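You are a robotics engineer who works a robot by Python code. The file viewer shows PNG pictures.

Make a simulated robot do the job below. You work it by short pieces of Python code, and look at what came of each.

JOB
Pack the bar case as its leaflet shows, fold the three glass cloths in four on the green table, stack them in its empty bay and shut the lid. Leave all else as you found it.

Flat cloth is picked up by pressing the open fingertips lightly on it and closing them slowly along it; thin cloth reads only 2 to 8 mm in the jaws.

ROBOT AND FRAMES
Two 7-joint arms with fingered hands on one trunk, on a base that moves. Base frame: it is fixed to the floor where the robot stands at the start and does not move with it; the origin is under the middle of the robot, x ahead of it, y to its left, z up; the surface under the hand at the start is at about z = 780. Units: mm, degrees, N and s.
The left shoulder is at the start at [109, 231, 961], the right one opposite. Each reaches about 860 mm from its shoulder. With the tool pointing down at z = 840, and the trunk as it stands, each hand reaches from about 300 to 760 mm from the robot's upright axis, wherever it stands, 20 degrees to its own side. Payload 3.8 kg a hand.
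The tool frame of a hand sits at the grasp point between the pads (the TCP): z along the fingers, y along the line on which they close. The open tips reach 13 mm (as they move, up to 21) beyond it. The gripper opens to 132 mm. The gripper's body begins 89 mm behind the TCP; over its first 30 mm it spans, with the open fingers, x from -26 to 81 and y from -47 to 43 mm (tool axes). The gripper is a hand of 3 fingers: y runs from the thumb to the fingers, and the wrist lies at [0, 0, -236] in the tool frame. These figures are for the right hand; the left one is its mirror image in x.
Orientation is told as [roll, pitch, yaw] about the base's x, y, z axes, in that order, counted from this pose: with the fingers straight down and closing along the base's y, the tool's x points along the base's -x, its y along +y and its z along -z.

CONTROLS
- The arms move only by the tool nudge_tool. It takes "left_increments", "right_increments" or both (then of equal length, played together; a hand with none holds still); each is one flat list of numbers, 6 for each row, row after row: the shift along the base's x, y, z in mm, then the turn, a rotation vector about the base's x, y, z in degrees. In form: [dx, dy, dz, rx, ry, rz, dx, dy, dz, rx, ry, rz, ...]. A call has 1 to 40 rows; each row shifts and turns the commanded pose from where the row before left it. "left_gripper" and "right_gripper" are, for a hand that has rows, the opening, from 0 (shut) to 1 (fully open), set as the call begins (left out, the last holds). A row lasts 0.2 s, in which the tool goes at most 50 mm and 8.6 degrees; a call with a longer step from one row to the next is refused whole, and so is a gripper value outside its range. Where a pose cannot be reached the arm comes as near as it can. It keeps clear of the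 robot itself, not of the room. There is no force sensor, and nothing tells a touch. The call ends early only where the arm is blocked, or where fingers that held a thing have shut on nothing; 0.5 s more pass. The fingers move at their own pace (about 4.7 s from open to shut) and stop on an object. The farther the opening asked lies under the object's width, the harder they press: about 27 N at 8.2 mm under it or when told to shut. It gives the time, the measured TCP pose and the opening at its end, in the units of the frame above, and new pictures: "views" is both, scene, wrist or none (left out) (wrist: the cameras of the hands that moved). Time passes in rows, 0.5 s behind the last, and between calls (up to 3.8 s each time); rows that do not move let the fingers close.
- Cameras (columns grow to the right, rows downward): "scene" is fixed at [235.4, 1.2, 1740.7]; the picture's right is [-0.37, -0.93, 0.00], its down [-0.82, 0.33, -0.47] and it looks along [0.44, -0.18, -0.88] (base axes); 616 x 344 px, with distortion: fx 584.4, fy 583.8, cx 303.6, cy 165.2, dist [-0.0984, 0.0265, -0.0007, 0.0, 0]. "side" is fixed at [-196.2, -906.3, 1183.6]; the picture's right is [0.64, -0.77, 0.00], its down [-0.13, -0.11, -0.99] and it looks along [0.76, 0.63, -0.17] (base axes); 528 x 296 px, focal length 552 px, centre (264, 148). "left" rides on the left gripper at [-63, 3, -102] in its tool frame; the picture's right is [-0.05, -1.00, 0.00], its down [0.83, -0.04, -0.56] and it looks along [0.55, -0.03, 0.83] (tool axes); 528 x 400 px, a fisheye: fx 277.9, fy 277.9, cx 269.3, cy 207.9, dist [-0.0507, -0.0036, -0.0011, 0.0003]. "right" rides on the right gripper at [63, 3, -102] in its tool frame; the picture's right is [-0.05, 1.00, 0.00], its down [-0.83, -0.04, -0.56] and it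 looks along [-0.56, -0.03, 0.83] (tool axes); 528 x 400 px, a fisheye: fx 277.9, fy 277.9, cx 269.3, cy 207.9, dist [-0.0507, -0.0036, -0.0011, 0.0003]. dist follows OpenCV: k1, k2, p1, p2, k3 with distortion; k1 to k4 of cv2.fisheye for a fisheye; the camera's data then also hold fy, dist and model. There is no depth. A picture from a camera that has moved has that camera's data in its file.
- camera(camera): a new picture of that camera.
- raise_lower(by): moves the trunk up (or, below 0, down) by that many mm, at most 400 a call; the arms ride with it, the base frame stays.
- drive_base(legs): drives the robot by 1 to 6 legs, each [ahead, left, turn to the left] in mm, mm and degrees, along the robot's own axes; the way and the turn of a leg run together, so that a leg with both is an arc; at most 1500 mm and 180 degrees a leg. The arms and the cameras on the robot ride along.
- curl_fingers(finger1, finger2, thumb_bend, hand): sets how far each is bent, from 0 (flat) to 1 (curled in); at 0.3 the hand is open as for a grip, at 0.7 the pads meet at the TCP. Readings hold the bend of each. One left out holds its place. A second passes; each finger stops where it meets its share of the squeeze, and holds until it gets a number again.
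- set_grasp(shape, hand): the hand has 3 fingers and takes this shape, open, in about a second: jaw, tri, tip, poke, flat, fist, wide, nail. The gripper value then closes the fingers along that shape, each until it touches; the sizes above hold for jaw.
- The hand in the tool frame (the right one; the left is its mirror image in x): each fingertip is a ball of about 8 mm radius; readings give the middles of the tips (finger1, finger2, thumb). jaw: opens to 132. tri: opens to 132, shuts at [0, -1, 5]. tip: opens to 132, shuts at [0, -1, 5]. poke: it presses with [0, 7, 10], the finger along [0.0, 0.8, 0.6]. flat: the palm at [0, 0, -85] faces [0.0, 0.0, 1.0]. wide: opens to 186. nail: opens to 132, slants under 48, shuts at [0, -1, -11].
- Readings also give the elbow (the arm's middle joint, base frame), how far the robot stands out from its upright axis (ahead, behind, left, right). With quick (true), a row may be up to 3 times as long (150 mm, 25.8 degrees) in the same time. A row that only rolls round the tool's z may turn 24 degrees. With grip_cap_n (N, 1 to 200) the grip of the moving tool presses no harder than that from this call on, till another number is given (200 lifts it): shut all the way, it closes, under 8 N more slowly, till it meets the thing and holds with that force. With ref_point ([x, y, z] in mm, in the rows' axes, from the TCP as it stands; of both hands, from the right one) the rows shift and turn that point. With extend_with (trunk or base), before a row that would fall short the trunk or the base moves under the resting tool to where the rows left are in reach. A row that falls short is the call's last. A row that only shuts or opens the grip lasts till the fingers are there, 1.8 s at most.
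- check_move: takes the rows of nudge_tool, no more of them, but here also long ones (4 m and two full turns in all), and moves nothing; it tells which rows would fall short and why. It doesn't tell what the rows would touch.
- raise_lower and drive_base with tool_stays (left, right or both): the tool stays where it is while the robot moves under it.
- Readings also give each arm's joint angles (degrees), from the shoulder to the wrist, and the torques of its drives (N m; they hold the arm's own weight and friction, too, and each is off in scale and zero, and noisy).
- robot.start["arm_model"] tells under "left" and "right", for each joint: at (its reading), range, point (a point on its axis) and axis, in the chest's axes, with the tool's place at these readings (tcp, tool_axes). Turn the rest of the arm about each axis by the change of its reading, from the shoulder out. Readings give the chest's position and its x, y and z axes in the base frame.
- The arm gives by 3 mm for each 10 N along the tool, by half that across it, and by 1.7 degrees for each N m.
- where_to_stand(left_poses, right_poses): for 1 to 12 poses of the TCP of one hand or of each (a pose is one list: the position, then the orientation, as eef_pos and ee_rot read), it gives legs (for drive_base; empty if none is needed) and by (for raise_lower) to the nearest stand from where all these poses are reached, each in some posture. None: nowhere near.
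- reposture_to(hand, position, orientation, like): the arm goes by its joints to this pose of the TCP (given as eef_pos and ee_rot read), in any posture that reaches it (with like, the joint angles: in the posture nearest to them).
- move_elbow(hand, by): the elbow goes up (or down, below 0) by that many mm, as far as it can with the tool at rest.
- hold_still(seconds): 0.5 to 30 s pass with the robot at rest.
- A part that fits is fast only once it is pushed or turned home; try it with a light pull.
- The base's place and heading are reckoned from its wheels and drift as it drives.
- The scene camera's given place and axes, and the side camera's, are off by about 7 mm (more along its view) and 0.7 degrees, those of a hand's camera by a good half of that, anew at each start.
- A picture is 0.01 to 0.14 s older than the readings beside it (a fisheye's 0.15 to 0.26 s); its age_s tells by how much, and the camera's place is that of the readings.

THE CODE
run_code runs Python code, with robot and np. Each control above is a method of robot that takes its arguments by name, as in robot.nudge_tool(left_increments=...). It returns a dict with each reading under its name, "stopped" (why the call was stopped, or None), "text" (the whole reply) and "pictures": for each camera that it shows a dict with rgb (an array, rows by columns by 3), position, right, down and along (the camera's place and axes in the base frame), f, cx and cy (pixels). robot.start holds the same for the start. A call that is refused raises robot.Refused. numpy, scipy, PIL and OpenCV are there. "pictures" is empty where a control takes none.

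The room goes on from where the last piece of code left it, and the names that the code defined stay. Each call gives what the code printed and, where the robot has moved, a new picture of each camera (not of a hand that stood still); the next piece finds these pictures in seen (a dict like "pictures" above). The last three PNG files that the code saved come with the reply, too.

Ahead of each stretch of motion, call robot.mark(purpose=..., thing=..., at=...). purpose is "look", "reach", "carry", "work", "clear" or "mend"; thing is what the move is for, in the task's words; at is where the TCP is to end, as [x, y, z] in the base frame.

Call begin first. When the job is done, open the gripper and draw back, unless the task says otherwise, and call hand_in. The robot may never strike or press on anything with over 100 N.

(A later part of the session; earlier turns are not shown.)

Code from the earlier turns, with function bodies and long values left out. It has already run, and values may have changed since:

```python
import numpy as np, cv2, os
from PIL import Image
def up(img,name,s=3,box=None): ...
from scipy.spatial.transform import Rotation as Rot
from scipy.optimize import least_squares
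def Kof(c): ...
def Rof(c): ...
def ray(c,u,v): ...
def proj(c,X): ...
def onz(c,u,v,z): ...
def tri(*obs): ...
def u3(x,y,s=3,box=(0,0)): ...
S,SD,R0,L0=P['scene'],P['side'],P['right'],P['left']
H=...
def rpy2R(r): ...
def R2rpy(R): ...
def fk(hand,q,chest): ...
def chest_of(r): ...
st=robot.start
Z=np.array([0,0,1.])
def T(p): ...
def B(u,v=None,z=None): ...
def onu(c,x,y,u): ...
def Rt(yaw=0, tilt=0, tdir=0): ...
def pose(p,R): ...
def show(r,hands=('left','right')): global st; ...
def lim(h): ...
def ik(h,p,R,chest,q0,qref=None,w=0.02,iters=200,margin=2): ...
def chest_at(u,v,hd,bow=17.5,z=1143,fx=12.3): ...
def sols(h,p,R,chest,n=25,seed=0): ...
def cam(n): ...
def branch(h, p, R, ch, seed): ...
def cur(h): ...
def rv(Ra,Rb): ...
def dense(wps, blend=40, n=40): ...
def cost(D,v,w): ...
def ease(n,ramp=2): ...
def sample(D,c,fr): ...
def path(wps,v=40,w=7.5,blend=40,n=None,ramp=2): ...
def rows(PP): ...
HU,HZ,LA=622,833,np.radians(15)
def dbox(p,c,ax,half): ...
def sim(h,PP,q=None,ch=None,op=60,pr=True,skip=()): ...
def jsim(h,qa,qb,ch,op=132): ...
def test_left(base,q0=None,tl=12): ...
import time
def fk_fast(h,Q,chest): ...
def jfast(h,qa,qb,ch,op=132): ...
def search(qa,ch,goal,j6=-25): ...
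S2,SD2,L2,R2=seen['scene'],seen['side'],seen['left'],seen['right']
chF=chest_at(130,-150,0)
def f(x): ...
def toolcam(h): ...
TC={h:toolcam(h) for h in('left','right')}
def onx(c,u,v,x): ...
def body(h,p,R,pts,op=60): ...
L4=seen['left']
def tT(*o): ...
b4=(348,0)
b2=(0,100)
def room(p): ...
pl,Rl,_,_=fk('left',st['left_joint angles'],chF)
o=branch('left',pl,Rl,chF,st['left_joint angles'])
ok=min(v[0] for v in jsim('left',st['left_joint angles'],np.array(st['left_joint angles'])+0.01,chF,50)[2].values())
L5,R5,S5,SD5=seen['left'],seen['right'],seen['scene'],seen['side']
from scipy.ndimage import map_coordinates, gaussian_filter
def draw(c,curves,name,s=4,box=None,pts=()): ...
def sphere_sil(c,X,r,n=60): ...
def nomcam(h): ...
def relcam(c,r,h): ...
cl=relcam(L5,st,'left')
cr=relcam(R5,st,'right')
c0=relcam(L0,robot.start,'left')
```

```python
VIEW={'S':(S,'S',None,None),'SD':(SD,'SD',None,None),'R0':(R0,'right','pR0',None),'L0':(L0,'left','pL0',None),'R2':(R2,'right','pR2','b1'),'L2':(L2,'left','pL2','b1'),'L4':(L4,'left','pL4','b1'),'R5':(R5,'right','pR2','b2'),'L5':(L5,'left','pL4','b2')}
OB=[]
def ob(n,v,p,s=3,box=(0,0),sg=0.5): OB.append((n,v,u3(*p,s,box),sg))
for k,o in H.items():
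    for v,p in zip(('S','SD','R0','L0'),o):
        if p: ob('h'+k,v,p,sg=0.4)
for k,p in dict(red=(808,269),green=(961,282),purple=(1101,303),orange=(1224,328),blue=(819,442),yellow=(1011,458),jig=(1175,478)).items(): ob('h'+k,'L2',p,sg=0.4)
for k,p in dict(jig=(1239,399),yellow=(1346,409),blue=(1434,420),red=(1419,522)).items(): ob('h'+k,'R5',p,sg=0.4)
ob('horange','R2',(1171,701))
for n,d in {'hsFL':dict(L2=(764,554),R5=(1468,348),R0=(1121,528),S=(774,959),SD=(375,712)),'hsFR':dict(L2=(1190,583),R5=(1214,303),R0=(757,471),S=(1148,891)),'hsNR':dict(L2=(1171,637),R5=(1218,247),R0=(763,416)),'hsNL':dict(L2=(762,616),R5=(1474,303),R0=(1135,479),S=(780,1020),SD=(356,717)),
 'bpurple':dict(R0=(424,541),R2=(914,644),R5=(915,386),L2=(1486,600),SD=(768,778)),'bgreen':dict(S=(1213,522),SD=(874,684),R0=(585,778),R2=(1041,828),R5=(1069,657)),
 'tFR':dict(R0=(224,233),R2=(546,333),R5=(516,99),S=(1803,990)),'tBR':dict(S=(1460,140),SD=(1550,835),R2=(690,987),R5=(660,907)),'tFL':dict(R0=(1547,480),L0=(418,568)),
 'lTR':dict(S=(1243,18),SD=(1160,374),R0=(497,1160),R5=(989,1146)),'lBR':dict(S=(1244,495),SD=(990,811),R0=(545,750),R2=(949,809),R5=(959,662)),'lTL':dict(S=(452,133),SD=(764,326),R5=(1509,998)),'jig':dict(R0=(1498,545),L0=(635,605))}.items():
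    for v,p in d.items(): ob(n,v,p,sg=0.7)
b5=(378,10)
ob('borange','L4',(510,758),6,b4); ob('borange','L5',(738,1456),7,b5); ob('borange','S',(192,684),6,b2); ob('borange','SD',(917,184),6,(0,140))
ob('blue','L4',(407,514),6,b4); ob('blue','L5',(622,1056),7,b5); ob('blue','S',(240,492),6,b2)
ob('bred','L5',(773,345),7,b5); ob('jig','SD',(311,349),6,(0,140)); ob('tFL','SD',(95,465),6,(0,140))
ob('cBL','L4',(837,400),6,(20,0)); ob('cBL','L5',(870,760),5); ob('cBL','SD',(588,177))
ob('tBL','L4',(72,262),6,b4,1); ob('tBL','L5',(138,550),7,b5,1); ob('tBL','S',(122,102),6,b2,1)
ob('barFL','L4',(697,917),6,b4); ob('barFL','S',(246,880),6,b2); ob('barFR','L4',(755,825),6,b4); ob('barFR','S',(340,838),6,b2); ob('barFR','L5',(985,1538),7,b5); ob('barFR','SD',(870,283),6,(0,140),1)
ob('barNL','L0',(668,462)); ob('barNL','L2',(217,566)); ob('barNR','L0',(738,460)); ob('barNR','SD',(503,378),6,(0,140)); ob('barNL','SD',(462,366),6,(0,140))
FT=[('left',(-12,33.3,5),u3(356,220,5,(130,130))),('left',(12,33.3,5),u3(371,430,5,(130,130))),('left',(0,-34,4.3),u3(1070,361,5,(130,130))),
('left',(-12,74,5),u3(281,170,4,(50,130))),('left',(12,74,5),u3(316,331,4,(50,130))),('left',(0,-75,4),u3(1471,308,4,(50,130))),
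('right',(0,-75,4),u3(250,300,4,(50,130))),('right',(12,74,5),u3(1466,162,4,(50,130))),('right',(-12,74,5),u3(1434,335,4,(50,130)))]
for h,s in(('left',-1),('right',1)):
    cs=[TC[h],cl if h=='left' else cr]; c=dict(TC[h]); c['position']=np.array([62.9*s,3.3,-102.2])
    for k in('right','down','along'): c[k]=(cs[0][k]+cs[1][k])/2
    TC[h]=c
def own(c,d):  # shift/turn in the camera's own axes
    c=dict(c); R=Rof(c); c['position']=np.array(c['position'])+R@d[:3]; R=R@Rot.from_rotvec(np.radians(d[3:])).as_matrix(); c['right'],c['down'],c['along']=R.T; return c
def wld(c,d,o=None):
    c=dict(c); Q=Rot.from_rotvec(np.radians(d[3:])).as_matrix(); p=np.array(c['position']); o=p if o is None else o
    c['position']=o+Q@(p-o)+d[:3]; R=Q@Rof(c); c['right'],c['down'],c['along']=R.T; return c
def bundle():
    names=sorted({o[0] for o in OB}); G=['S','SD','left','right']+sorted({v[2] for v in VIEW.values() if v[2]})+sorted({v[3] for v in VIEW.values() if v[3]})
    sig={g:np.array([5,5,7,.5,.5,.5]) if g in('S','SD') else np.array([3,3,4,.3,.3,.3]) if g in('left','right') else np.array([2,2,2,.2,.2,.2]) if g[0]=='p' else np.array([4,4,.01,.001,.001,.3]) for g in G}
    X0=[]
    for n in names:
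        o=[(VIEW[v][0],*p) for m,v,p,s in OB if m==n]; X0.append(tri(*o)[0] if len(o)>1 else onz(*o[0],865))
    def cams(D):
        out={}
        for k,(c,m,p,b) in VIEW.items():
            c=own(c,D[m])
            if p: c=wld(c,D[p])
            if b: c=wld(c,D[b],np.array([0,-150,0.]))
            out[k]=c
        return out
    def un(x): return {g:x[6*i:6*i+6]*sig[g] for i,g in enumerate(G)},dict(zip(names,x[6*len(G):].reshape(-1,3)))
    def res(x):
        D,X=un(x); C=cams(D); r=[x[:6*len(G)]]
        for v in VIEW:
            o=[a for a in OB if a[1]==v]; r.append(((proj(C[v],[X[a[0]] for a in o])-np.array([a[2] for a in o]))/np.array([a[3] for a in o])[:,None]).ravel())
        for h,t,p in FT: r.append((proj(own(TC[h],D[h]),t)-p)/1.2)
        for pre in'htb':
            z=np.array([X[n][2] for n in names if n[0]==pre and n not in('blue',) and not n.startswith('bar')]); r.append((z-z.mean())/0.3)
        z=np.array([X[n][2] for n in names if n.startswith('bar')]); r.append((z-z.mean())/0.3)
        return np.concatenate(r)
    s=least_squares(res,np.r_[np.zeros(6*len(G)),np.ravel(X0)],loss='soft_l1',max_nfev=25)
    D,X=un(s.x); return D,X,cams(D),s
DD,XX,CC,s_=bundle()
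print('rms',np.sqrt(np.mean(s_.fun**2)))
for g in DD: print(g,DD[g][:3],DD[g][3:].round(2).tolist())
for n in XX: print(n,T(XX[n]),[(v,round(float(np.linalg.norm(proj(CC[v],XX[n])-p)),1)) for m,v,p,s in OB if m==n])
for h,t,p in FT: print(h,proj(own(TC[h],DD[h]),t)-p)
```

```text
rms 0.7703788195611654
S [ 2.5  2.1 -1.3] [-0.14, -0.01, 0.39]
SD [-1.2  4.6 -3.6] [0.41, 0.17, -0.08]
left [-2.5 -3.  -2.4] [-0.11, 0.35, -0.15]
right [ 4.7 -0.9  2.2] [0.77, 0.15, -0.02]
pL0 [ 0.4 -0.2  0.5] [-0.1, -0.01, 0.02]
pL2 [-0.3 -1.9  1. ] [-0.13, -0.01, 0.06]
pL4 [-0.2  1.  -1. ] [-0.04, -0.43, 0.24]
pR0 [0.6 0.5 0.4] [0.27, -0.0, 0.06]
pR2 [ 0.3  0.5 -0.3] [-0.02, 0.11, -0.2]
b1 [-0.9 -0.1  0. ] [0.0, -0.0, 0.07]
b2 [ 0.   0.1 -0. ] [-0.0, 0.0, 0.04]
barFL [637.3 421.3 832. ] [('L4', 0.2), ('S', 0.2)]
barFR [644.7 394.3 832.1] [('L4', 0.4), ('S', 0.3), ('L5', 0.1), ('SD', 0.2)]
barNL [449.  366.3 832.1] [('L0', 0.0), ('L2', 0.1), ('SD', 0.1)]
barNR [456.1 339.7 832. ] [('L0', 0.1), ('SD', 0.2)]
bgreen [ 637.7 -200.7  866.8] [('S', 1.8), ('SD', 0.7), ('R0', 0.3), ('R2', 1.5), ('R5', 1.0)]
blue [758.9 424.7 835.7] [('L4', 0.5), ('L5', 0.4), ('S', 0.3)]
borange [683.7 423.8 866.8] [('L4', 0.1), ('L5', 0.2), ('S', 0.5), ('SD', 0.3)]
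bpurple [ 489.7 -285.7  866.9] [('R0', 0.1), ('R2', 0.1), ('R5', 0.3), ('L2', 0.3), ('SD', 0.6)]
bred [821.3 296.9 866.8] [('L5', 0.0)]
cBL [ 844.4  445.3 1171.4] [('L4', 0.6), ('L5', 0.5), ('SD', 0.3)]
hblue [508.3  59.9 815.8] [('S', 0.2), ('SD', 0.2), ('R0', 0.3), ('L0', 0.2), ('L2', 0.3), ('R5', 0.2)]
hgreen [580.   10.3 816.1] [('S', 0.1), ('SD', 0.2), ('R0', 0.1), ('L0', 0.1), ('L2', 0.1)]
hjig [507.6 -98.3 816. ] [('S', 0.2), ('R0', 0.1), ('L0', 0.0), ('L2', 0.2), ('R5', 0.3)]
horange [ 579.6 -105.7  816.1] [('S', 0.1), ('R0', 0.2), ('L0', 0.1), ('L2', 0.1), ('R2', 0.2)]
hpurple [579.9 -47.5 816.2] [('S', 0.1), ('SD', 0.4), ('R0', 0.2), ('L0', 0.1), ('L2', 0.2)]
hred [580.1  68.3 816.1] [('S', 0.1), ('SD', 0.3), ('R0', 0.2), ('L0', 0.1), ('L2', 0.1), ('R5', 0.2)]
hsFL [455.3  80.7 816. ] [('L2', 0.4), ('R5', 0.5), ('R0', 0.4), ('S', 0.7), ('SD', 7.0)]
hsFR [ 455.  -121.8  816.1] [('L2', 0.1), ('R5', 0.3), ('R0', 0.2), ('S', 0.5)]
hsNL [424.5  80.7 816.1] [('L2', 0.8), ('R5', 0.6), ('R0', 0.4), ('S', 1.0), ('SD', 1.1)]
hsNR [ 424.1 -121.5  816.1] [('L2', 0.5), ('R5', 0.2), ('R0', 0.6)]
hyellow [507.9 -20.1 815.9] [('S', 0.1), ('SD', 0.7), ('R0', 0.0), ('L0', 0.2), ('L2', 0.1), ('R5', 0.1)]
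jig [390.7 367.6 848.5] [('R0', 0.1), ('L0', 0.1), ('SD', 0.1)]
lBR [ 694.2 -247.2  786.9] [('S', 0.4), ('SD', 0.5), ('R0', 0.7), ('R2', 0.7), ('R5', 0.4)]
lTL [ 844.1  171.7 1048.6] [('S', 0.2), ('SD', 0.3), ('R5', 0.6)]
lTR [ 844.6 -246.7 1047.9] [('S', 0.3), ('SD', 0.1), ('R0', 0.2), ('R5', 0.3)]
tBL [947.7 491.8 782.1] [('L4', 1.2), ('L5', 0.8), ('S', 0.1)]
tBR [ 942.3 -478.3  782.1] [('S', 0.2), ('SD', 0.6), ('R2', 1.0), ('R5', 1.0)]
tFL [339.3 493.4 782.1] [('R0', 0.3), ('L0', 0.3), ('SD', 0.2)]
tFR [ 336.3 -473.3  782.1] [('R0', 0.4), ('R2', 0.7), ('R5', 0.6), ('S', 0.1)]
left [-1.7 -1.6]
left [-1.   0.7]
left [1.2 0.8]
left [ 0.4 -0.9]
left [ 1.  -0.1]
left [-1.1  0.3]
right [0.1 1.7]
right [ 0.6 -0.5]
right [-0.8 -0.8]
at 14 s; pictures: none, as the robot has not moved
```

```python
def cal(c,n): return own(c,DD['S' if n=='scene' else 'SD' if n=='side' else n])
def cam(n): return cal(robot.camera(camera=n)['pictures'][n],n)
robot.mark(purpose='reach',thing='orange bottle',at=[float(a) for a in B(683.7,423.8,861)])
r=robot.move_elbow(hand='left',by=-180); show(r)
Ro=Rt(210,15,30); pO=B(683.7,423.8,857)
def tcp_for(c,R,off=(0,0,5)): return np.array(c)-R@np.array(off,float)
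pg=tcp_for(pO,Ro,(0,1.5,5)); print(T(pg))
for mid in [(B(690,395,1060),Rt(200,40,30)),(B(680,400,1040),Rt(210,35,30))]:
    PP=path([cur('left'),mid+(80,),(pg+B(-6,-5,55),Ro)])
    q=sim('left',PP,op=50); q=sim('left',path([PP[-1],(pg,Ro)]),q,op=50)
    PP=path([(pg,Ro),(pg+B(0,0,70),Ro),(B(560,370,945),Rt(200,15,20),60),(B(560,-90,945),Rt(180,15,0)),(B(581,-107,905),Rt(180,15,0))]); q=sim('left',PP,q,op=24)
```

```text
t 15.9 stopped None
left T [ 743.7  351.1 1137.4] rpy [66.7, 4.8, -68.5] w 49.2 q [69.2, 16.5, 36.4, 106.9, -21.4, -88.6, -10.0] elbowT [452.1 129.6 971. ]
right T [ 448.6 -334.4 1109.7] rpy [-0.1, -0.4, -11.2] w 132.0 q [-3.0, 142.4, 49.4, 120.9, -40.6, 78.0, 147.2] elbowT [ 271.5 -572.5 1385.1]
chestT [ 142.3 -151.7 1144. ] bow 17.3 base [94.6, -173.3, -11.5] out [660.0, 280.0, 530.0, 500.0] travel [-439.0, 43.0]
[681.8 424.5 861.8]
left 18 rows err 0.0 q [  56.   45.   26.   72.   19. -111.  -82.] elb [388. 286. 992.] margin [101.  40. 111.  37. 144.   3.  89.] dq 7 {'lwall': (30, 'fing', 18), 'lid': (24, 'fing', 14)}
left 2 rows err 0.0 q [  53.   43.   26.   68.   18. -104.  -83.] elb [379. 279. 973.] margin [116.  66. 121.  66. 146.   7.  89.] dq 4 {'lwall': (25, 'fing', 2)}
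left 20 rows err 0.0 q [  78.   34.  -50.  114.   59. -109.   -9.] elb [ 475.  172. 1035.] margin [91. 57. 97. 15. 96.  0. 89.] dq 20 {'lwall': (25, 'fing', 1), 'lid': (37, 'fing', 20)}
left 17 rows err 0.0 q [  56.   45.   26.   72.   18. -112.  -83.] elb [389. 283. 991.] margin [101.  40. 110.  37. 144.   1.  89.] dq 7 {'lwall': (30, 'fing', 17), 'lid': (27, 'fing', 13)}
left 2 rows err 0.0 q [  53.   42.   26.   68.   17. -104.  -84.] elb [380. 277. 972.] margin [116.  65. 120.  66. 147.   7.  88.] dq 4 {'lwall': (25, 'fing', 2)}
left 20 rows err 0.0 q [  78.   34.  -50.  114.   59. -109.   -9.] elb [ 475.  172. 1035.] margin [91. 57. 97. 15. 96.  0. 88.] dq 20 {'lwall': (25, 'fing', 1), 'lid': (37, 'fing', 20)}
at 16 s; pictures: scene, side
```

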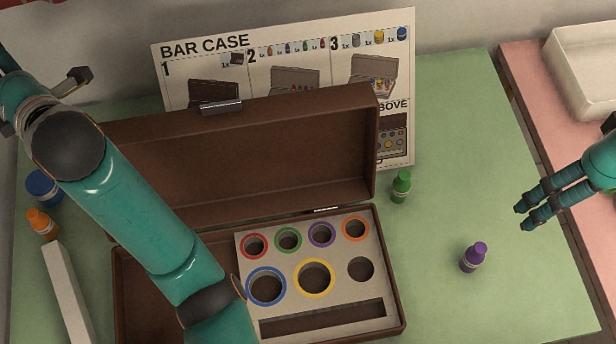

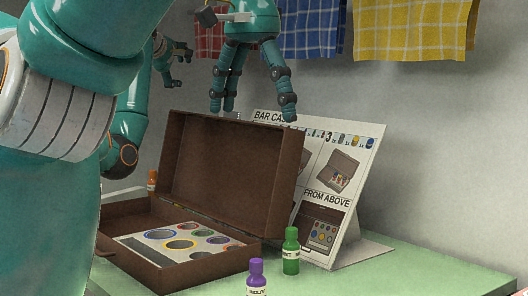

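```python
pP=B(489.7,-285.7,857); pG=B(637.7,-200.7,857)
HO={k:np.r_[XX['h'+k][:2],816] for k in H}
for yw,yh in[(0,0),(20,30),(30,45),(-20,-20)]:
    print('yaw',yw,yh)
    PP=path([cur('right'),(pP+B(0,0,60),Rt(yw)),(pP+B(0,0,5),Rt(yw))]); q=sim('right',PP,op=50)
    PP=path([PP[-1],(pP+B(0,0,70),Rt(yw)),(HO['purple']+B(-10,0,110),Rt(yh)),(HO['purple']+B(0,0,48),Rt(yh))]); q=sim('right',PP,q,op=24)
    PP=path([PP[-1],(HO['purple']+B(-10,0,110),Rt(yh)),(B(570,-205,930),Rt(yw)),(pG+B(0,0,60),Rt(yw)),(pG+B(0,0,5),Rt(yw))]); q=sim('right',PP,q,op=50)
    PP=path([PP[-1],(pG+B(0,0,70),Rt(yw)),(B(570,-205,960),Rt(yw)),(HO['green']+B(-10,0,140),Rt(yh)),(HO['green']+B(0,0,48),Rt(yh))]); q=sim('right',PP,q,op=24)
```

```text
yaw 0 0
right 9 rows err 50.1 q [-66. 146.  76. 125. -88.  61. 169.] elb [ 394. -585. 1237.] margin [ 0.  0. 58. 19. 76. 39.  3.] dq 22 {}
right 11 rows err 390.7 q [-57. 146.  86. 115. -86.  53. 172.] elb [ 388. -575. 1270.] margin [ 0.  0. 57. 19. 78. 45.  0.] dq 9 {'case': (18, 'fing', 11), 'lid': (28, 'fing', 11)}
right 10 rows err 382.6 q [-66. 146.  78. 111. -82.  54. 155.] elb [ 394. -584. 1238.] margin [ 0.  0. 60. 28. 78. 51.  0.] dq 9 {'case': (22, 'fing', 10), 'lid': (-14, 'fing', 10)}
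right 13 rows err 434.7 q [-57. 146.  84. 114. -84.  49. 172.] elb [ 389. -575. 1269.] margin [ 0.  0. 59. 22. 80. 51.  0.] dq 9 {'case': (18, 'fing', 13), 'lid': (-14, 'fing', 1)}
yaw 20 30
right 9 rows err 50.1 q [-66. 146.  76. 125. -88.  61. 149.] elb [ 394. -585. 1237.] margin [ 0.  0. 58. 19. 76. 39. 20.] dq 22 {}
right 11 rows err 398.6 q [-57. 146.  87. 117. -90.  54. 148.] elb [ 388. -575. 1271.] margin [ 0.  0. 57. 19. 74. 45. 23.] dq 9 {'case': (18, 'fing', 11), 'lid': (25, 'fing', 11)}
right 10 rows err 388.9 q [-66. 146.  78. 111. -82.  54. 135.] elb [ 394. -584. 1238.] margin [ 0.  0. 60. 27. 74. 50. 25.] dq 8 {'case': (25, 'fing', 10), 'lid': (-6, 'fing', 10)}
right 13 rows err 394.6 q [-59. 146.  80. 124. -88.  42. 141.] elb [ 391. -578. 1261.] margin [ 0.  0. 59. 20. 76. 51. 31.] dq 9 {'case': (18, 'fing', 13), 'lid': (1, 'fing', 1)}
yaw 30 45
right 9 rows err 50.1 q [-66. 146.  76. 125. -88.  61. 139.] elb [ 394. -585. 1237.] margin [ 0.  0. 58. 19. 76. 39. 26.] dq 22 {}
right 11 rows err 398.2 q [-57. 146.  87. 117. -90.  54. 132.] elb [ 388. -575. 1271.] margin [ 0.  0. 57. 19. 74. 45. 33.] dq 9 {'case': (18, 'fing', 11), 'lid': (15, 'fing', 11)}
right 10 rows err 388.2 q [-66. 146.  78. 111. -82.  54. 125.] elb [ 394. -584. 1238.] margin [ 0.  0. 60. 27. 74. 50. 38.] dq 8 {'case': (22, 'fing', 10), 'lid': (0, 'fing', 10)}
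right 13 rows err 394.6 q [-59. 146.  80. 124. -88.  42. 126.] elb [ 391. -578. 1261.] margin [ 0.  0. 59. 20. 76. 51. 43.] dq 9 {'case': (18, 'fing', 13), 'lid': (4, 'fing', 1)}
yaw -20 -20
right 9 rows err 82.2 q [-64. 146.  73. 117. -77.  59. 172.] elb [ 394. -584. 1239.] margin [ 2.  0. 74. 20. 87. 39.  0.] dq 14 {}
right 11 rows err 354.9 q [-58. 146.  80. 113. -74.  48. 172.] elb [ 389. -576. 1265.] margin [ 6.  0. 67. 25. 90. 54.  0.] dq 8 {'case': (18, 'fing', 11), 'lid': (21, 'fing', 11)}
right 10 rows err 345.6 q [-66. 146.  78. 110. -80.  54. 172.] elb [ 394. -584. 1238.] margin [ 0.  0. 67. 30. 84. 54.  0.] dq 5 {'case': (25, 'fing', 10), 'lid': (-13, 'fing', 10)}
right 13 rows err 421.3 q [-57. 146.  83. 113. -74.  46. 172.] elb [ 389. -576. 1268.] margin [ 0.  0. 60. 28. 85. 50.  0.] dq 8 {'case': (18, 'fing', 13), 'lid': (-9, 'fing', 1)}
at 16 s; pictures: none, as the robot has not moved
```

```python
ch=chest_of(st); qa=np.array(st['right_joint angles'])
for tl,yw,z in[(0,0,940),(0,30,940),(15,0,940),(15,30,960),(30,0,1000),(45,0,1050)]:
  for seed in([71,81,-60,130,83,-82,-20],[71,81,-60,130,-97,82,140],[45,60,-25,130,72,-105,-25],[45,60,-25,130,-108,105,140]):
    qq,e,pts=ik('right',B(495,-286,z),Rt(yw,tl,10),ch,seed,qref=seed)
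    o=jsim('right',qa,qq,ch,60); print(tl,yw,z,qq.round(0),round(e),T(pts[3]).round(0),'dev',round(o[0]),round(o[1]),{k:v[:2] for k,v in o[2].items() if v[0]<60},round(np.linalg.norm(np.diff(o[3],axis=0),axis=1).sum()))
```

```text
0 0 940 [ 90.  61. -60. 128.  93. -95.  -3.] 0 [ 449. -580. 1148.] dev 289 0 {} 895
0 0 940 [ 134.   64. -114.  128.  -74.   60.  170.] 3 [ 425. -541. 1318.] dev 116 0 {} 387
0 0 940 [  75.   51.  -40.  128.   86. -113.   -3.] 0 [ 449. -559. 1062.] dev 312 0 {} 983
0 0 940 [ 72.  51. -37. 125. -95. 113. 170.] 29 [ 442. -565. 1053.] dev 163 0 {} 435
0 30 940 [ 90.  61. -60. 128.  93. -95. -33.] 0 [ 449. -580. 1146.] dev 289 0 {} 896
0 30 940 [ 90.  61. -60. 128. -87.  95. 147.] 0 [ 449. -580. 1147.] dev 142 0 {} 394
0 30 940 [  75.   51.  -40.  128.   86. -113.  -33.] 0 [ 449. -559. 1062.] dev 312 0 {} 983
0 30 940 [ 75.  51. -40. 128. -94. 113. 147.] 0 [ 449. -559. 1062.] dev 159 0 {} 429
15 0 940 [ 87.  64. -58. 141.  78. -94.   5.] 0 [ 437. -595. 1142.] dev 247 0 {} 770
15 0 940 [  63.   51.  -31.  138. -110.  113.  170.] 35 [ 417. -578. 1019.] dev 172 -1 {} 446
15 0 940 [  70.   51.  -37.  140.   72. -113.   -0.] 0 [ 436. -569. 1044.] dev 273 0 {} 867
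15 0 940 [  63.   51.  -31.  138. -110.  113.  170.] 35 [ 417. -578. 1019.] dev 172 -1 {} 446
15 30 960 [ 91.  65. -58. 141.  82. -93. -25.] 0 [ 437. -595. 1161.] dev 254 0 {} 773
15 30 960 [ 90.  65. -57. 141. -98.  94. 155.] 0 [ 438. -594. 1159.] dev 143 0 {} 381
15 30 960 [  74.   52.  -37.  140.   77. -113.  -29.] 0 [ 443. -569. 1064.] dev 280 0 {} 869
15 30 960 [  74.   52.  -37.  140. -103.  113.  151.] 0 [ 443. -568. 1064.] dev 160 -1 {} 417
30 0 1000 [  80.   53.  -36.  142.   73. -113.    3.] 47 [ 455. -563. 1096.] dev 288 0 {} 825
30 0 1000 [  69.   53.  -26.  142. -111.  113.  170.] 63 [ 429. -581. 1050.] dev 163 -7 {} 410
30 0 1000 [  80.   53.  -36.  142.   73. -113.    3.] 47 [ 455. -564. 1095.] dev 288 0 {} 825
30 0 1000 [  69.   53.  -26.  142. -111.  113.  170.] 63 [ 429. -581. 1050.] dev 163 -7 {} 410
45 0 1050 [  90.   55.  -37.  142.   71. -113.    4.] 96 [ 465. -555. 1144.] dev 308 0 {} 796
45 0 1050 [  77.   54.  -23.  142. -113.  113.  170.] 104 [ 445. -575. 1088.] dev 157 -20 {} 399
45 0 1050 [  90.   55.  -37.  142.   71. -113.    4.] 96 [ 465. -556. 1144.] dev 308 0 {} 797
45 0 1050 [  77.   54.  -23.  142. -113.  113.  170.] 104 [ 445. -575. 1088.] dev 157 -20 {} 399
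at 16 s; pictures: none, as the robot has not moved
```

```python
def go(L=None,Rr=None,lg=None,rg=None,views='none',**kw):
    a={}
    n=max(len(L) if L else 0,len(Rr) if Rr else 0)
    for h,PP,g in(('left',L,lg),('right',Rr,rg)):
        if PP is None and g is not None: PP=[cur(h)]*n
        if PP is not None:
            PP=list(PP)+[PP[-1]]*(n-len(PP)); a[h+'_increments']=rows(PP)
            if g is not None: a[h+'_gripper']=g
    r=robot.nudge_tool(views=views,**a,**kw); show(r,[h for h in('left','right') if h+'_increments' in a])
    for h,PP in(('left',L),('right',Rr)):
        if PP is not None:
            p,R=cur(h); print('  ',h,'off',T(p-PP[-1][0]),np.degrees(rv(PP[-1][1],R)))
    if r['stopped']: print(r['text'][:600])
    return r
def chk(L=None,Rr=None):
    a={}; n=max(len(L) if L else 0,len(Rr) if Rr else 0)
    for h,PP in(('left',L),('right',Rr)):
        if PP is not None: a[h+'_increments']=rows(list(PP)+[PP[-1]]*(n-len(PP)))
    t=robot.check_move(**a)['text']; print(t[:700]); return t
def mark(p,thing,at): robot.mark(purpose=p,thing=thing,at=[round(float(a),1) for a in at])
Ro=Rt(210,20,30); pg=tcp_for(pO,Ro,(0,1.5,5))
PP=path([cur('left'),(B(680,400,1040),Rt(210,38,30),80),(pg+B(-8,-5,45),Ro)])
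q=sim('left',PP,op=50); t=chk(PP)
```

```text
left 17 rows err 0.0 q [  51.   43.   28.   79.   18. -108.  -82.] elb [372. 282. 967.] margin [101.  40. 110.  36. 144.   4.  90.] dq 6 {'lwall': (33, 'fing', 17), 'lid': (23, 'fing', 13)}
every row is in reach
left fingertips at the last pose, as now bent (base frame): [[745.0, 242.0, 898.0], [766.0, 249.0, 906.0], [734.0, 309.0, 903.0]]
at 16 s; pictures: scene, side
```

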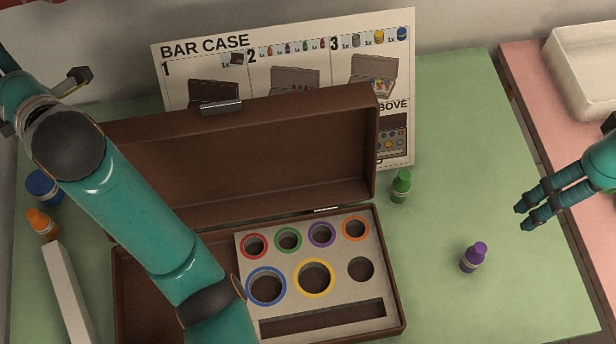

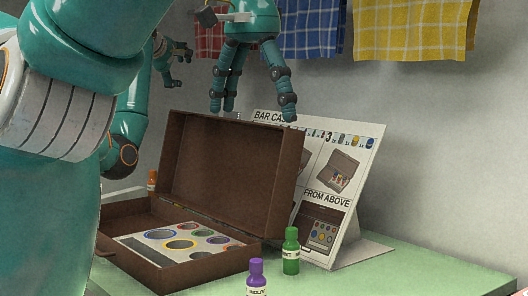

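```python
mark('reach','orange bottle',pg)
r=go(PP,None,lg=0.34,rg=0.38); print('pred',q)
def circ(c,X,rad,n=50,ax=(0,0,1)):
    ax=np.array(ax,float); ax/=np.linalg.norm(ax); a=np.cross(ax,[1,0,0.]); a/=np.linalg.norm(a); b=np.cross(ax,a)
    t=np.linspace(0,2*np.pi,n)[:,None]; return proj(c,np.array(X)+rad*(np.cos(t)*a+np.sin(t)*b))
Lc=cam('left')
top=B(683.7,423.8,866.8)
draw(Lc,[circ(Lc,top,11.5),circ(Lc,top-[0,0,85],15.3),circ(Lc,B(758.9,424.7,835.7),26),circ(Lc,B(821.3,296.9,866.8),11.5),circ(Lc,B(712,322,835.7),26)],'a.png',3)
```

```text
t 19.8 stopped None
left T [674.  419.6 906.8] rpy [-0.1, 19.9, -162.0] w 45.9 q [50.9, 43.4, 27.2, 79.1, 19.0, -108.1, -81.7] elbowT [370.6 284.8 967.9]
right T [ 448.6 -334.2 1109.9] rpy [-0.1, -0.4, -11.2] w 49.8 q [-2.8, 142.4, 49.5, 120.9, -40.6, 78.1, 147.2] elbowT [ 271.6 -573.2 1385.1]
chestT [ 142.4 -151.7 1143.4] bow 17.4 base [94.6, -173.3, -11.5] out [590.0, 280.0, 630.0, 500.0] travel [-439.0, 43.0]
   left off [0.5 0.3 0.1] [ 0.1  0.1 -0.5]
pred [  51.    42.6   28.    79.3   17.8 -108.3  -82. ]
at 20 s; pictures: scene, right, left, side, a.png
```

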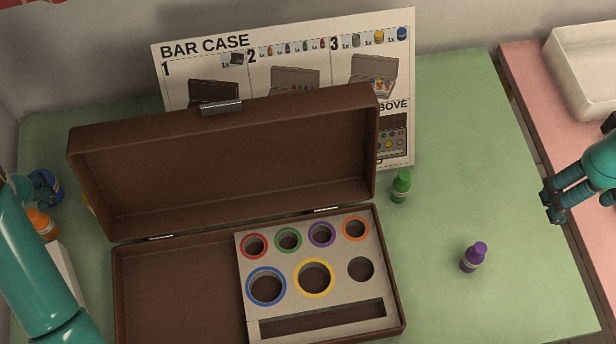

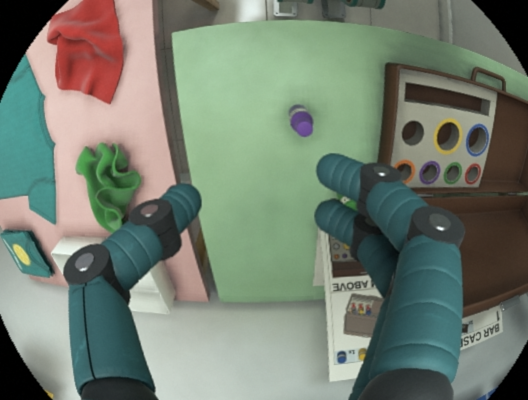

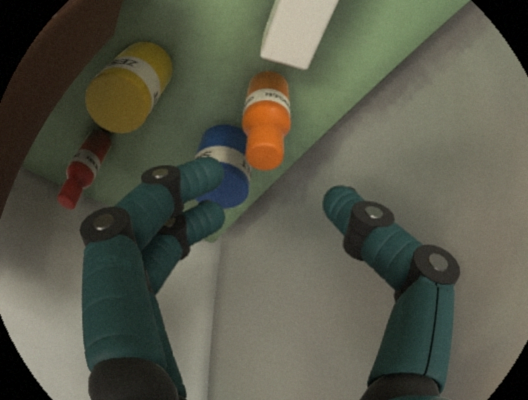

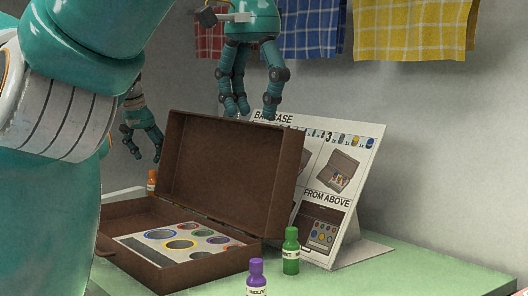

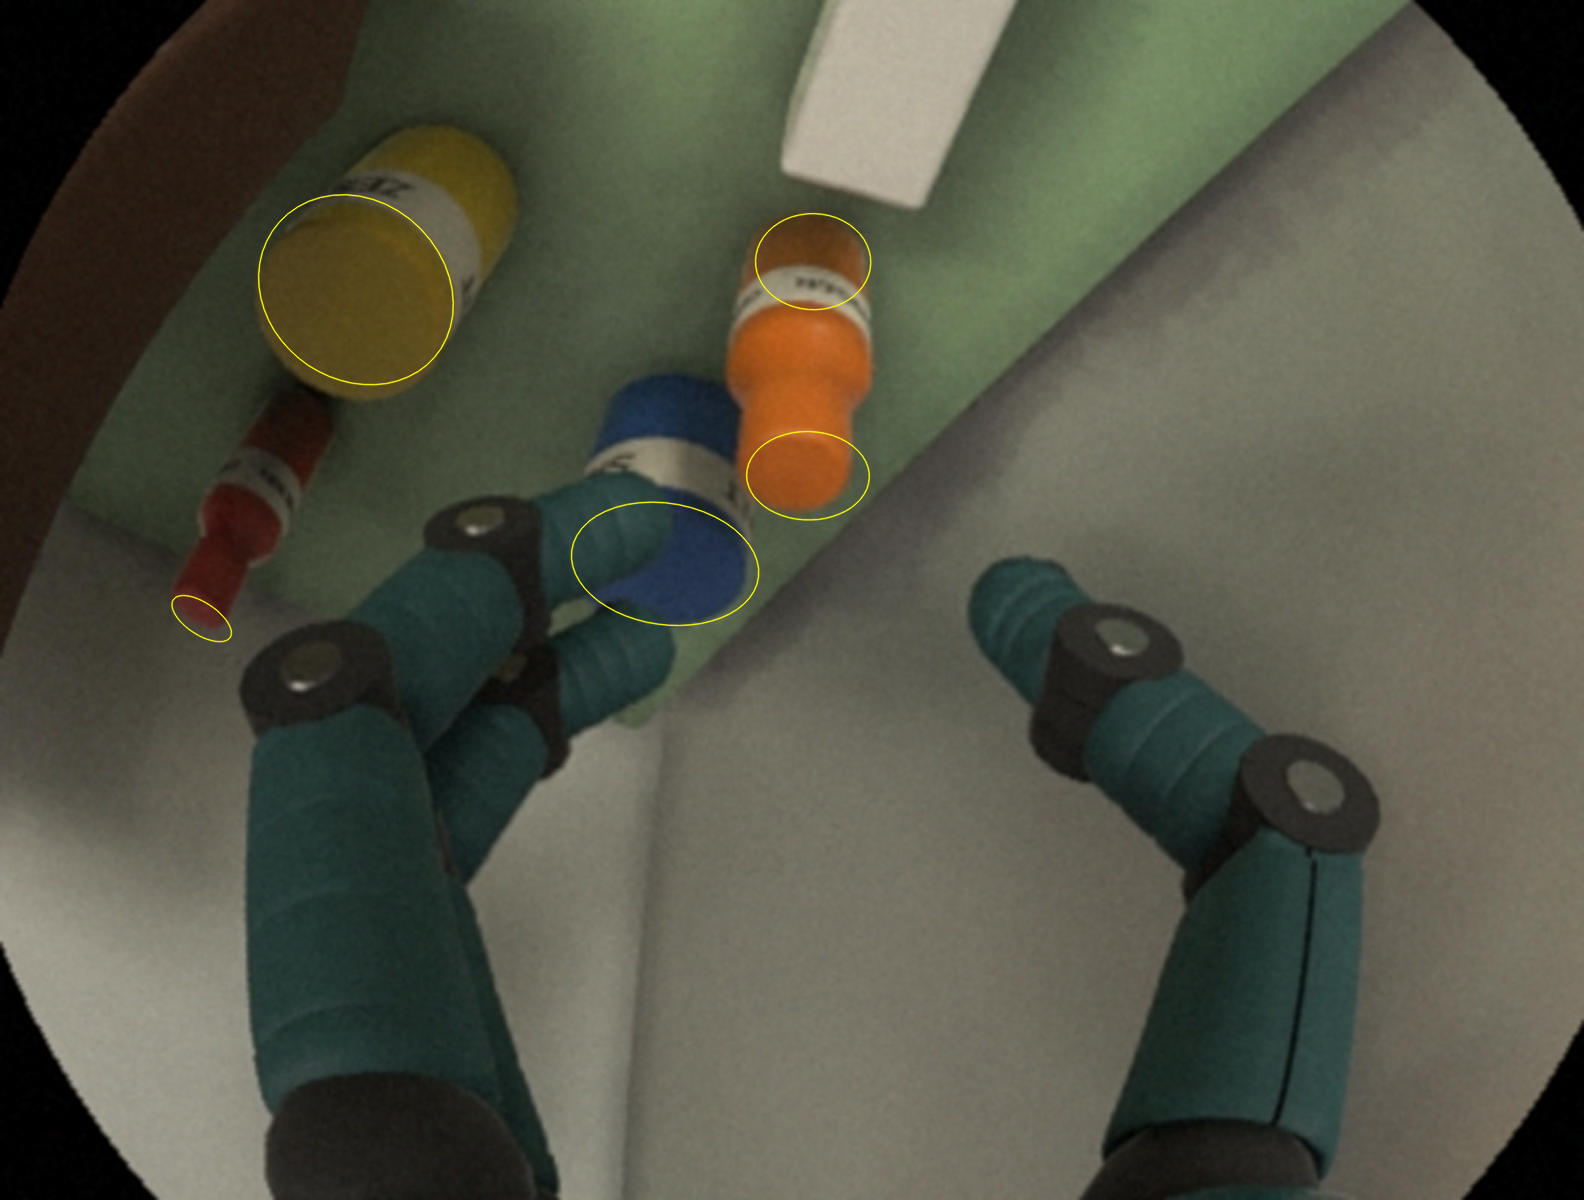

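```python
def outline(c,base,ax,prof,s=4):
    ax=np.array(ax,float)/np.linalg.norm(ax); hs=np.array([p[0] for p in prof]); rs=np.array([p[1] for p in prof])
    W,Hh=c['rgb'].shape[1],c['rgb'].shape[0]; m=np.zeros((Hh*s,W*s),np.uint8); prev=None
    for h,r_ in prof:
        p=circ(c,base+ax*h,r_,48,ax)
        if prev is not None:
            hull=cv2.convexHull(np.round(((np.r_[p,prev]+0.5)*s-0.5)*16).astype(np.int32)); cv2.fillConvexPoly(m,hull,255,8,4)
        prev=p
    cs=max(cv2.findContours(m,cv2.RETR_EXTERNAL,cv2.CHAIN_APPROX_NONE)[0],key=len)[:,0].astype(float)
    return (cs+0.5)/s-0.5
def sdf2(r_,h,prof):
    Pp=np.array([(-5,prof[0][0])]+[(b,a) for a,b in prof]+[(-5,prof[-1][0])],float); q=np.stack([r_,h],-1); best=np.full(r_.shape,1e9)
    for a,b in zip(Pp[:-1],Pp[1:]):
        e=b-a; t=np.clip(((q-a)@e)/(e@e+1e-12),0,1); best=np.minimum(best,np.linalg.norm(q-a-t[...,None]*e,axis=-1))
    ins=(h>prof[0][0])&(h<prof[-1][0])&(r_<np.interp(h,[p[0] for p in prof],[p[1] for p in prof]))
    return np.where(ins,-best,best)
def raydist(c,D,base,ax,prof):
    ax=np.array(ax,float)/np.linalg.norm(ax); o=np.array(c['position']); mid=base+ax*(prof[0][0]+prof[-1][0])/2
    t=(D@(mid-o))[:,None]+np.arange(-60,60,1.0)[None]; X=o+D[:,None]*t[...,None]-base; h=X@ax; r_=np.linalg.norm(X-h[...,None]*ax,axis=-1)
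    s=sdf2(r_,h,prof); i=s.argmin(1); t=t[np.arange(len(t)),i][:,None]+np.linspace(-1,1,11)[None]
    X=o+D[:,None]*t[...,None]-base; h=X@ax; r_=np.linalg.norm(X-h[...,None]*ax,axis=-1); s=sdf2(r_,h,prof); i=s.argmin(1)
    return s.min(1),h[np.arange(len(h)),i]
def avgcam(n,k=3):
    cs=[cam(n) for _ in range(k)]; c=dict(cs[0]); c['rgb']=np.mean([a['rgb'] for a in cs],0).round().astype(np.uint8); return c
def edges(c,ol,rng=5,step=8,thr=2.0):
    lab=cv2.cvtColor(c['rgb'],cv2.COLOR_RGB2LAB).astype(float); lab[...,0]*=0.5; lab=gaussian_filter(lab,(0.6,0.6,0))
    tg=np.roll(ol,-6,0)-np.roll(ol,6,0); nrm=np.c_[tg[:,1],-tg[:,0]]; nrm/=np.linalg.norm(nrm,axis=1)[:,None]+1e-9
    ol=ol[::step]; nrm=nrm[::step]; t=np.arange(-rng,rng+.01,0.2); Q=ol[:,None]+nrm[:,None]*t[None,:,None]
    f=lambda Q:np.stack([map_coordinates(lab[...,k],[Q[...,1],Q[...,0]],order=1,mode='nearest') for k in range(3)],-1)
    g=np.linalg.norm(f(Q+nrm[:,None]*0.7)-f(Q-nrm[:,None]*0.7),axis=-1)*np.exp(-(t/rng)**2*0.5); i=g.argmax(1); ok=(g.max(1)>thr)&(i>0)&(i<len(t)-1)
    return Q[np.arange(len(Q)),i][ok]
def fitrev(c,x0,model,sig,keep=None,rngs=(6,3,2),name=None,s=6):
    x=np.array(x0,float); x0=x.copy(); sig=np.array(sig,float)
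    for rg in rngs:
        E=edges(c,outline(c,*model(x)),rg); D=np.array([ray(c,*e) for e in E])
        if keep is not None: k=keep(E,raydist(c,D,*model(x))[1]); E,D=E[k],D[k]
        x=least_squares(lambda x:np.r_[raydist(c,D,*model(x))[0]/0.3,(x-x0)/sig],x,loss='cauchy',diff_step=None,x_scale=1.0,max_nfev=15,jac=lambda x:np.array([(np.r_[raydist(c,D,*model(x+d))[0]/0.3,(x+d-x0)/sig]-np.r_[raydist(c,D,*model(x-d))[0]/0.3,(x-d-x0)/sig])/0.2 for d in np.eye(len(x))*0.1]).T).x
    e=raydist(c,D,*model(x))[0]; ol=outline(c,*model(x))
    print('fit',x.round(2).tolist(),'n',len(E),'med %.2f'%np.median(np.abs(e)))
    if name: draw(c,[ol],name,s,(*(ol.min(0)-30),*(ol.max(0)+30)),pts=[E])
    return x
def bprof(rb=14.5,rc=10.3,Ht=85,hs=52,hc=66): return [(0,rb-1),(1,rb),(hs,rb),(hs+4,rb-1.2),(hs+8,rb-4),(hc-2,rc-1.5),(hc,rc),(Ht-1.5,rc),(Ht,rc-1.2)]
Lc=avgcam('left'); L6=Lc
t0=time.time()
xo=fitrev(Lc,[682,425,14.5,10.3,85,52,66],lambda x:(B(x[0],x[1],781.7),Z,bprof(*x[2:])),[5,5,1,1,3,5,5],name='a.png',s=8)
sd=avgcam('side',4)
xg=fitrev(sd,[637.7,-200.7,14.5,10.3,85,52,66],lambda x:(B(x[0],x[1],781.7),Z,bprof(*x[2:])),[3,3,1,1,3,5,5],name='b.png',s=10,rngs=(3,2))
def tprof(r_,Ht): return [(0,r_-1),(1,r_),(Ht-1.5,r_),(Ht,r_-1.5)]
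xy=fitrev(Lc,[713,324,25.5,55],lambda x:(B(x[0],x[1],781.7),Z,tprof(*x[2:])),[5,5,2,4],name='c.png',s=6)
print(time.time()-t0)
```

```text
fit [684.99, 421.85, 15.65, 10.55, 84.54, 51.51, 66.0] n 117 med 0.11
fit [638.38, -201.48, 14.96, 11.64, 85.81, 54.44, 67.12] n 59 med 0.24
fit [716.1, 322.43, 25.36, 57.38] n 118 med 0.12
6.152865171432495
at 20 s; pictures: a.png, b.png, c.png
```

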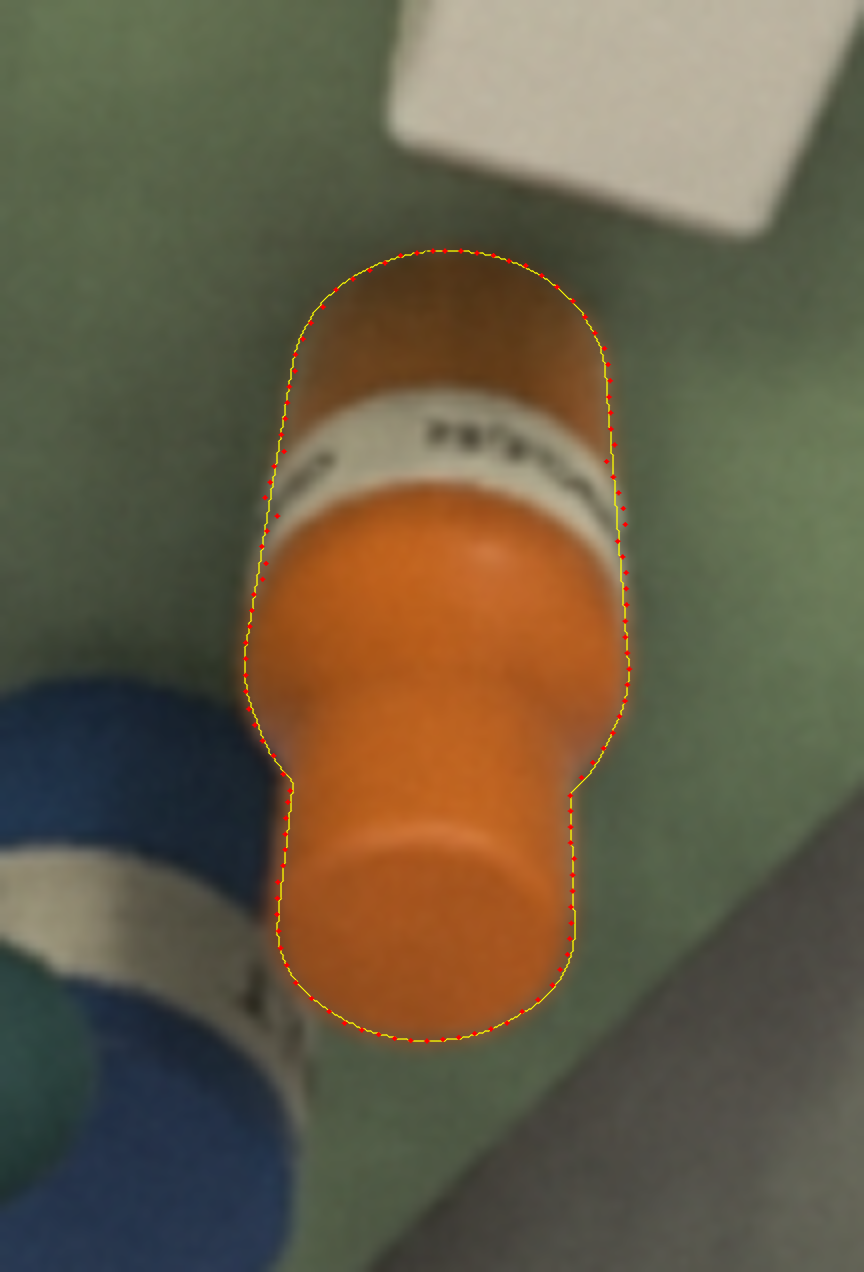

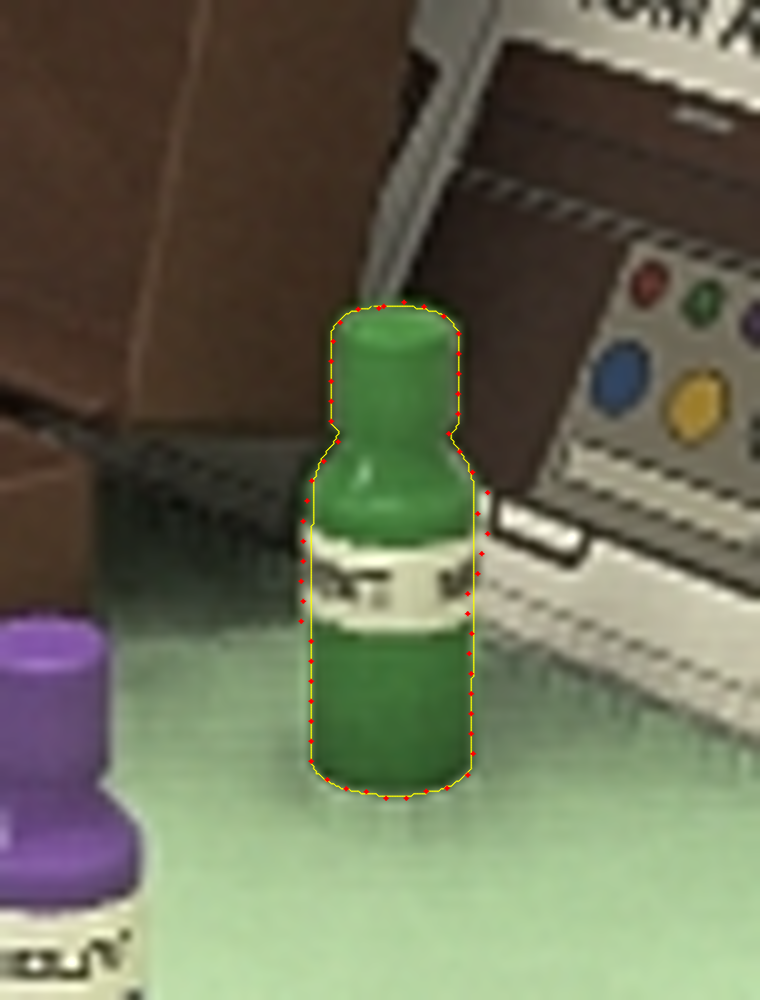

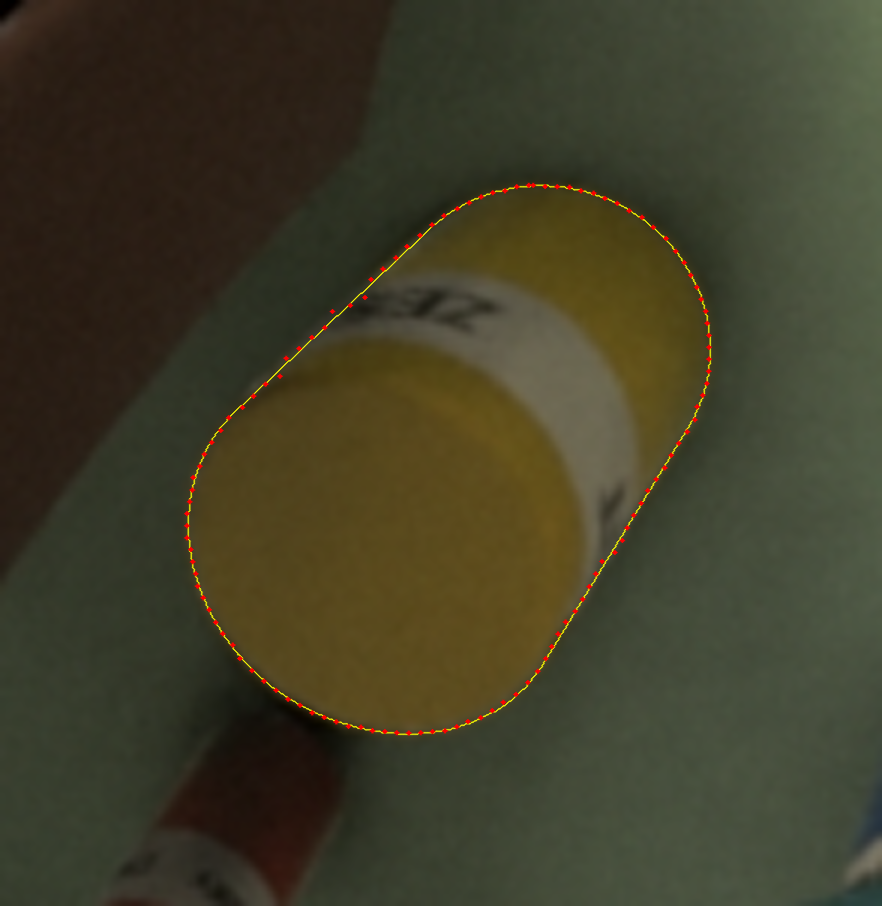

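```python
BP=bprof(15.5,10.6,85,52,66)
xr=fitrev(L6,[821,297],lambda x:(B(x[0],x[1],781.7),Z,BP),[8,8],name='b.png',s=6)
pg=tcp_for(B(685.0,421.9,857),Ro,(0,1.9,5))
mark('reach','orange bottle',pg)
PP=path([cur('left'),(pg+B(0,0,22),Ro,10),(pg,Ro)],v=16,ramp=1)
r=go(PP)
Lc=cam('left'); xo2=fitrev(Lc,[685,421.9],lambda x:(B(x[0],x[1],781.7),Z,BP),[5,5],name='a.png',s=6)
p,R=cur('left'); print('cap in tool',R.T@(B(*xo2,857)-p))
```

```text
fit [816.32, 295.33] n 86 med 0.51
t 21.3 stopped None
left T [682.  422.1 861.9] rpy [-0.1, 20.0, -161.5] w 45.9 q [49.1, 40.5, 27.3, 75.4, 16.9, -101.6, -82.4] elbowT [365.6 274.4 953. ]
chestT [ 142.4 -151.6 1143.6] bow 17.4 base [94.6, -173.3, -11.5] out [600.0, 280.0, 630.0, 500.0] travel [-439.0, 43.0]
   left off [-0.5 -0.5  0.2] [0.1 0.  0. ]
fit [685.33, 420.68] n 164 med 0.13
cap in tool [0.3 2.9 5.3]
at 21 s; pictures: scene, left, side, b.png, a.png
```

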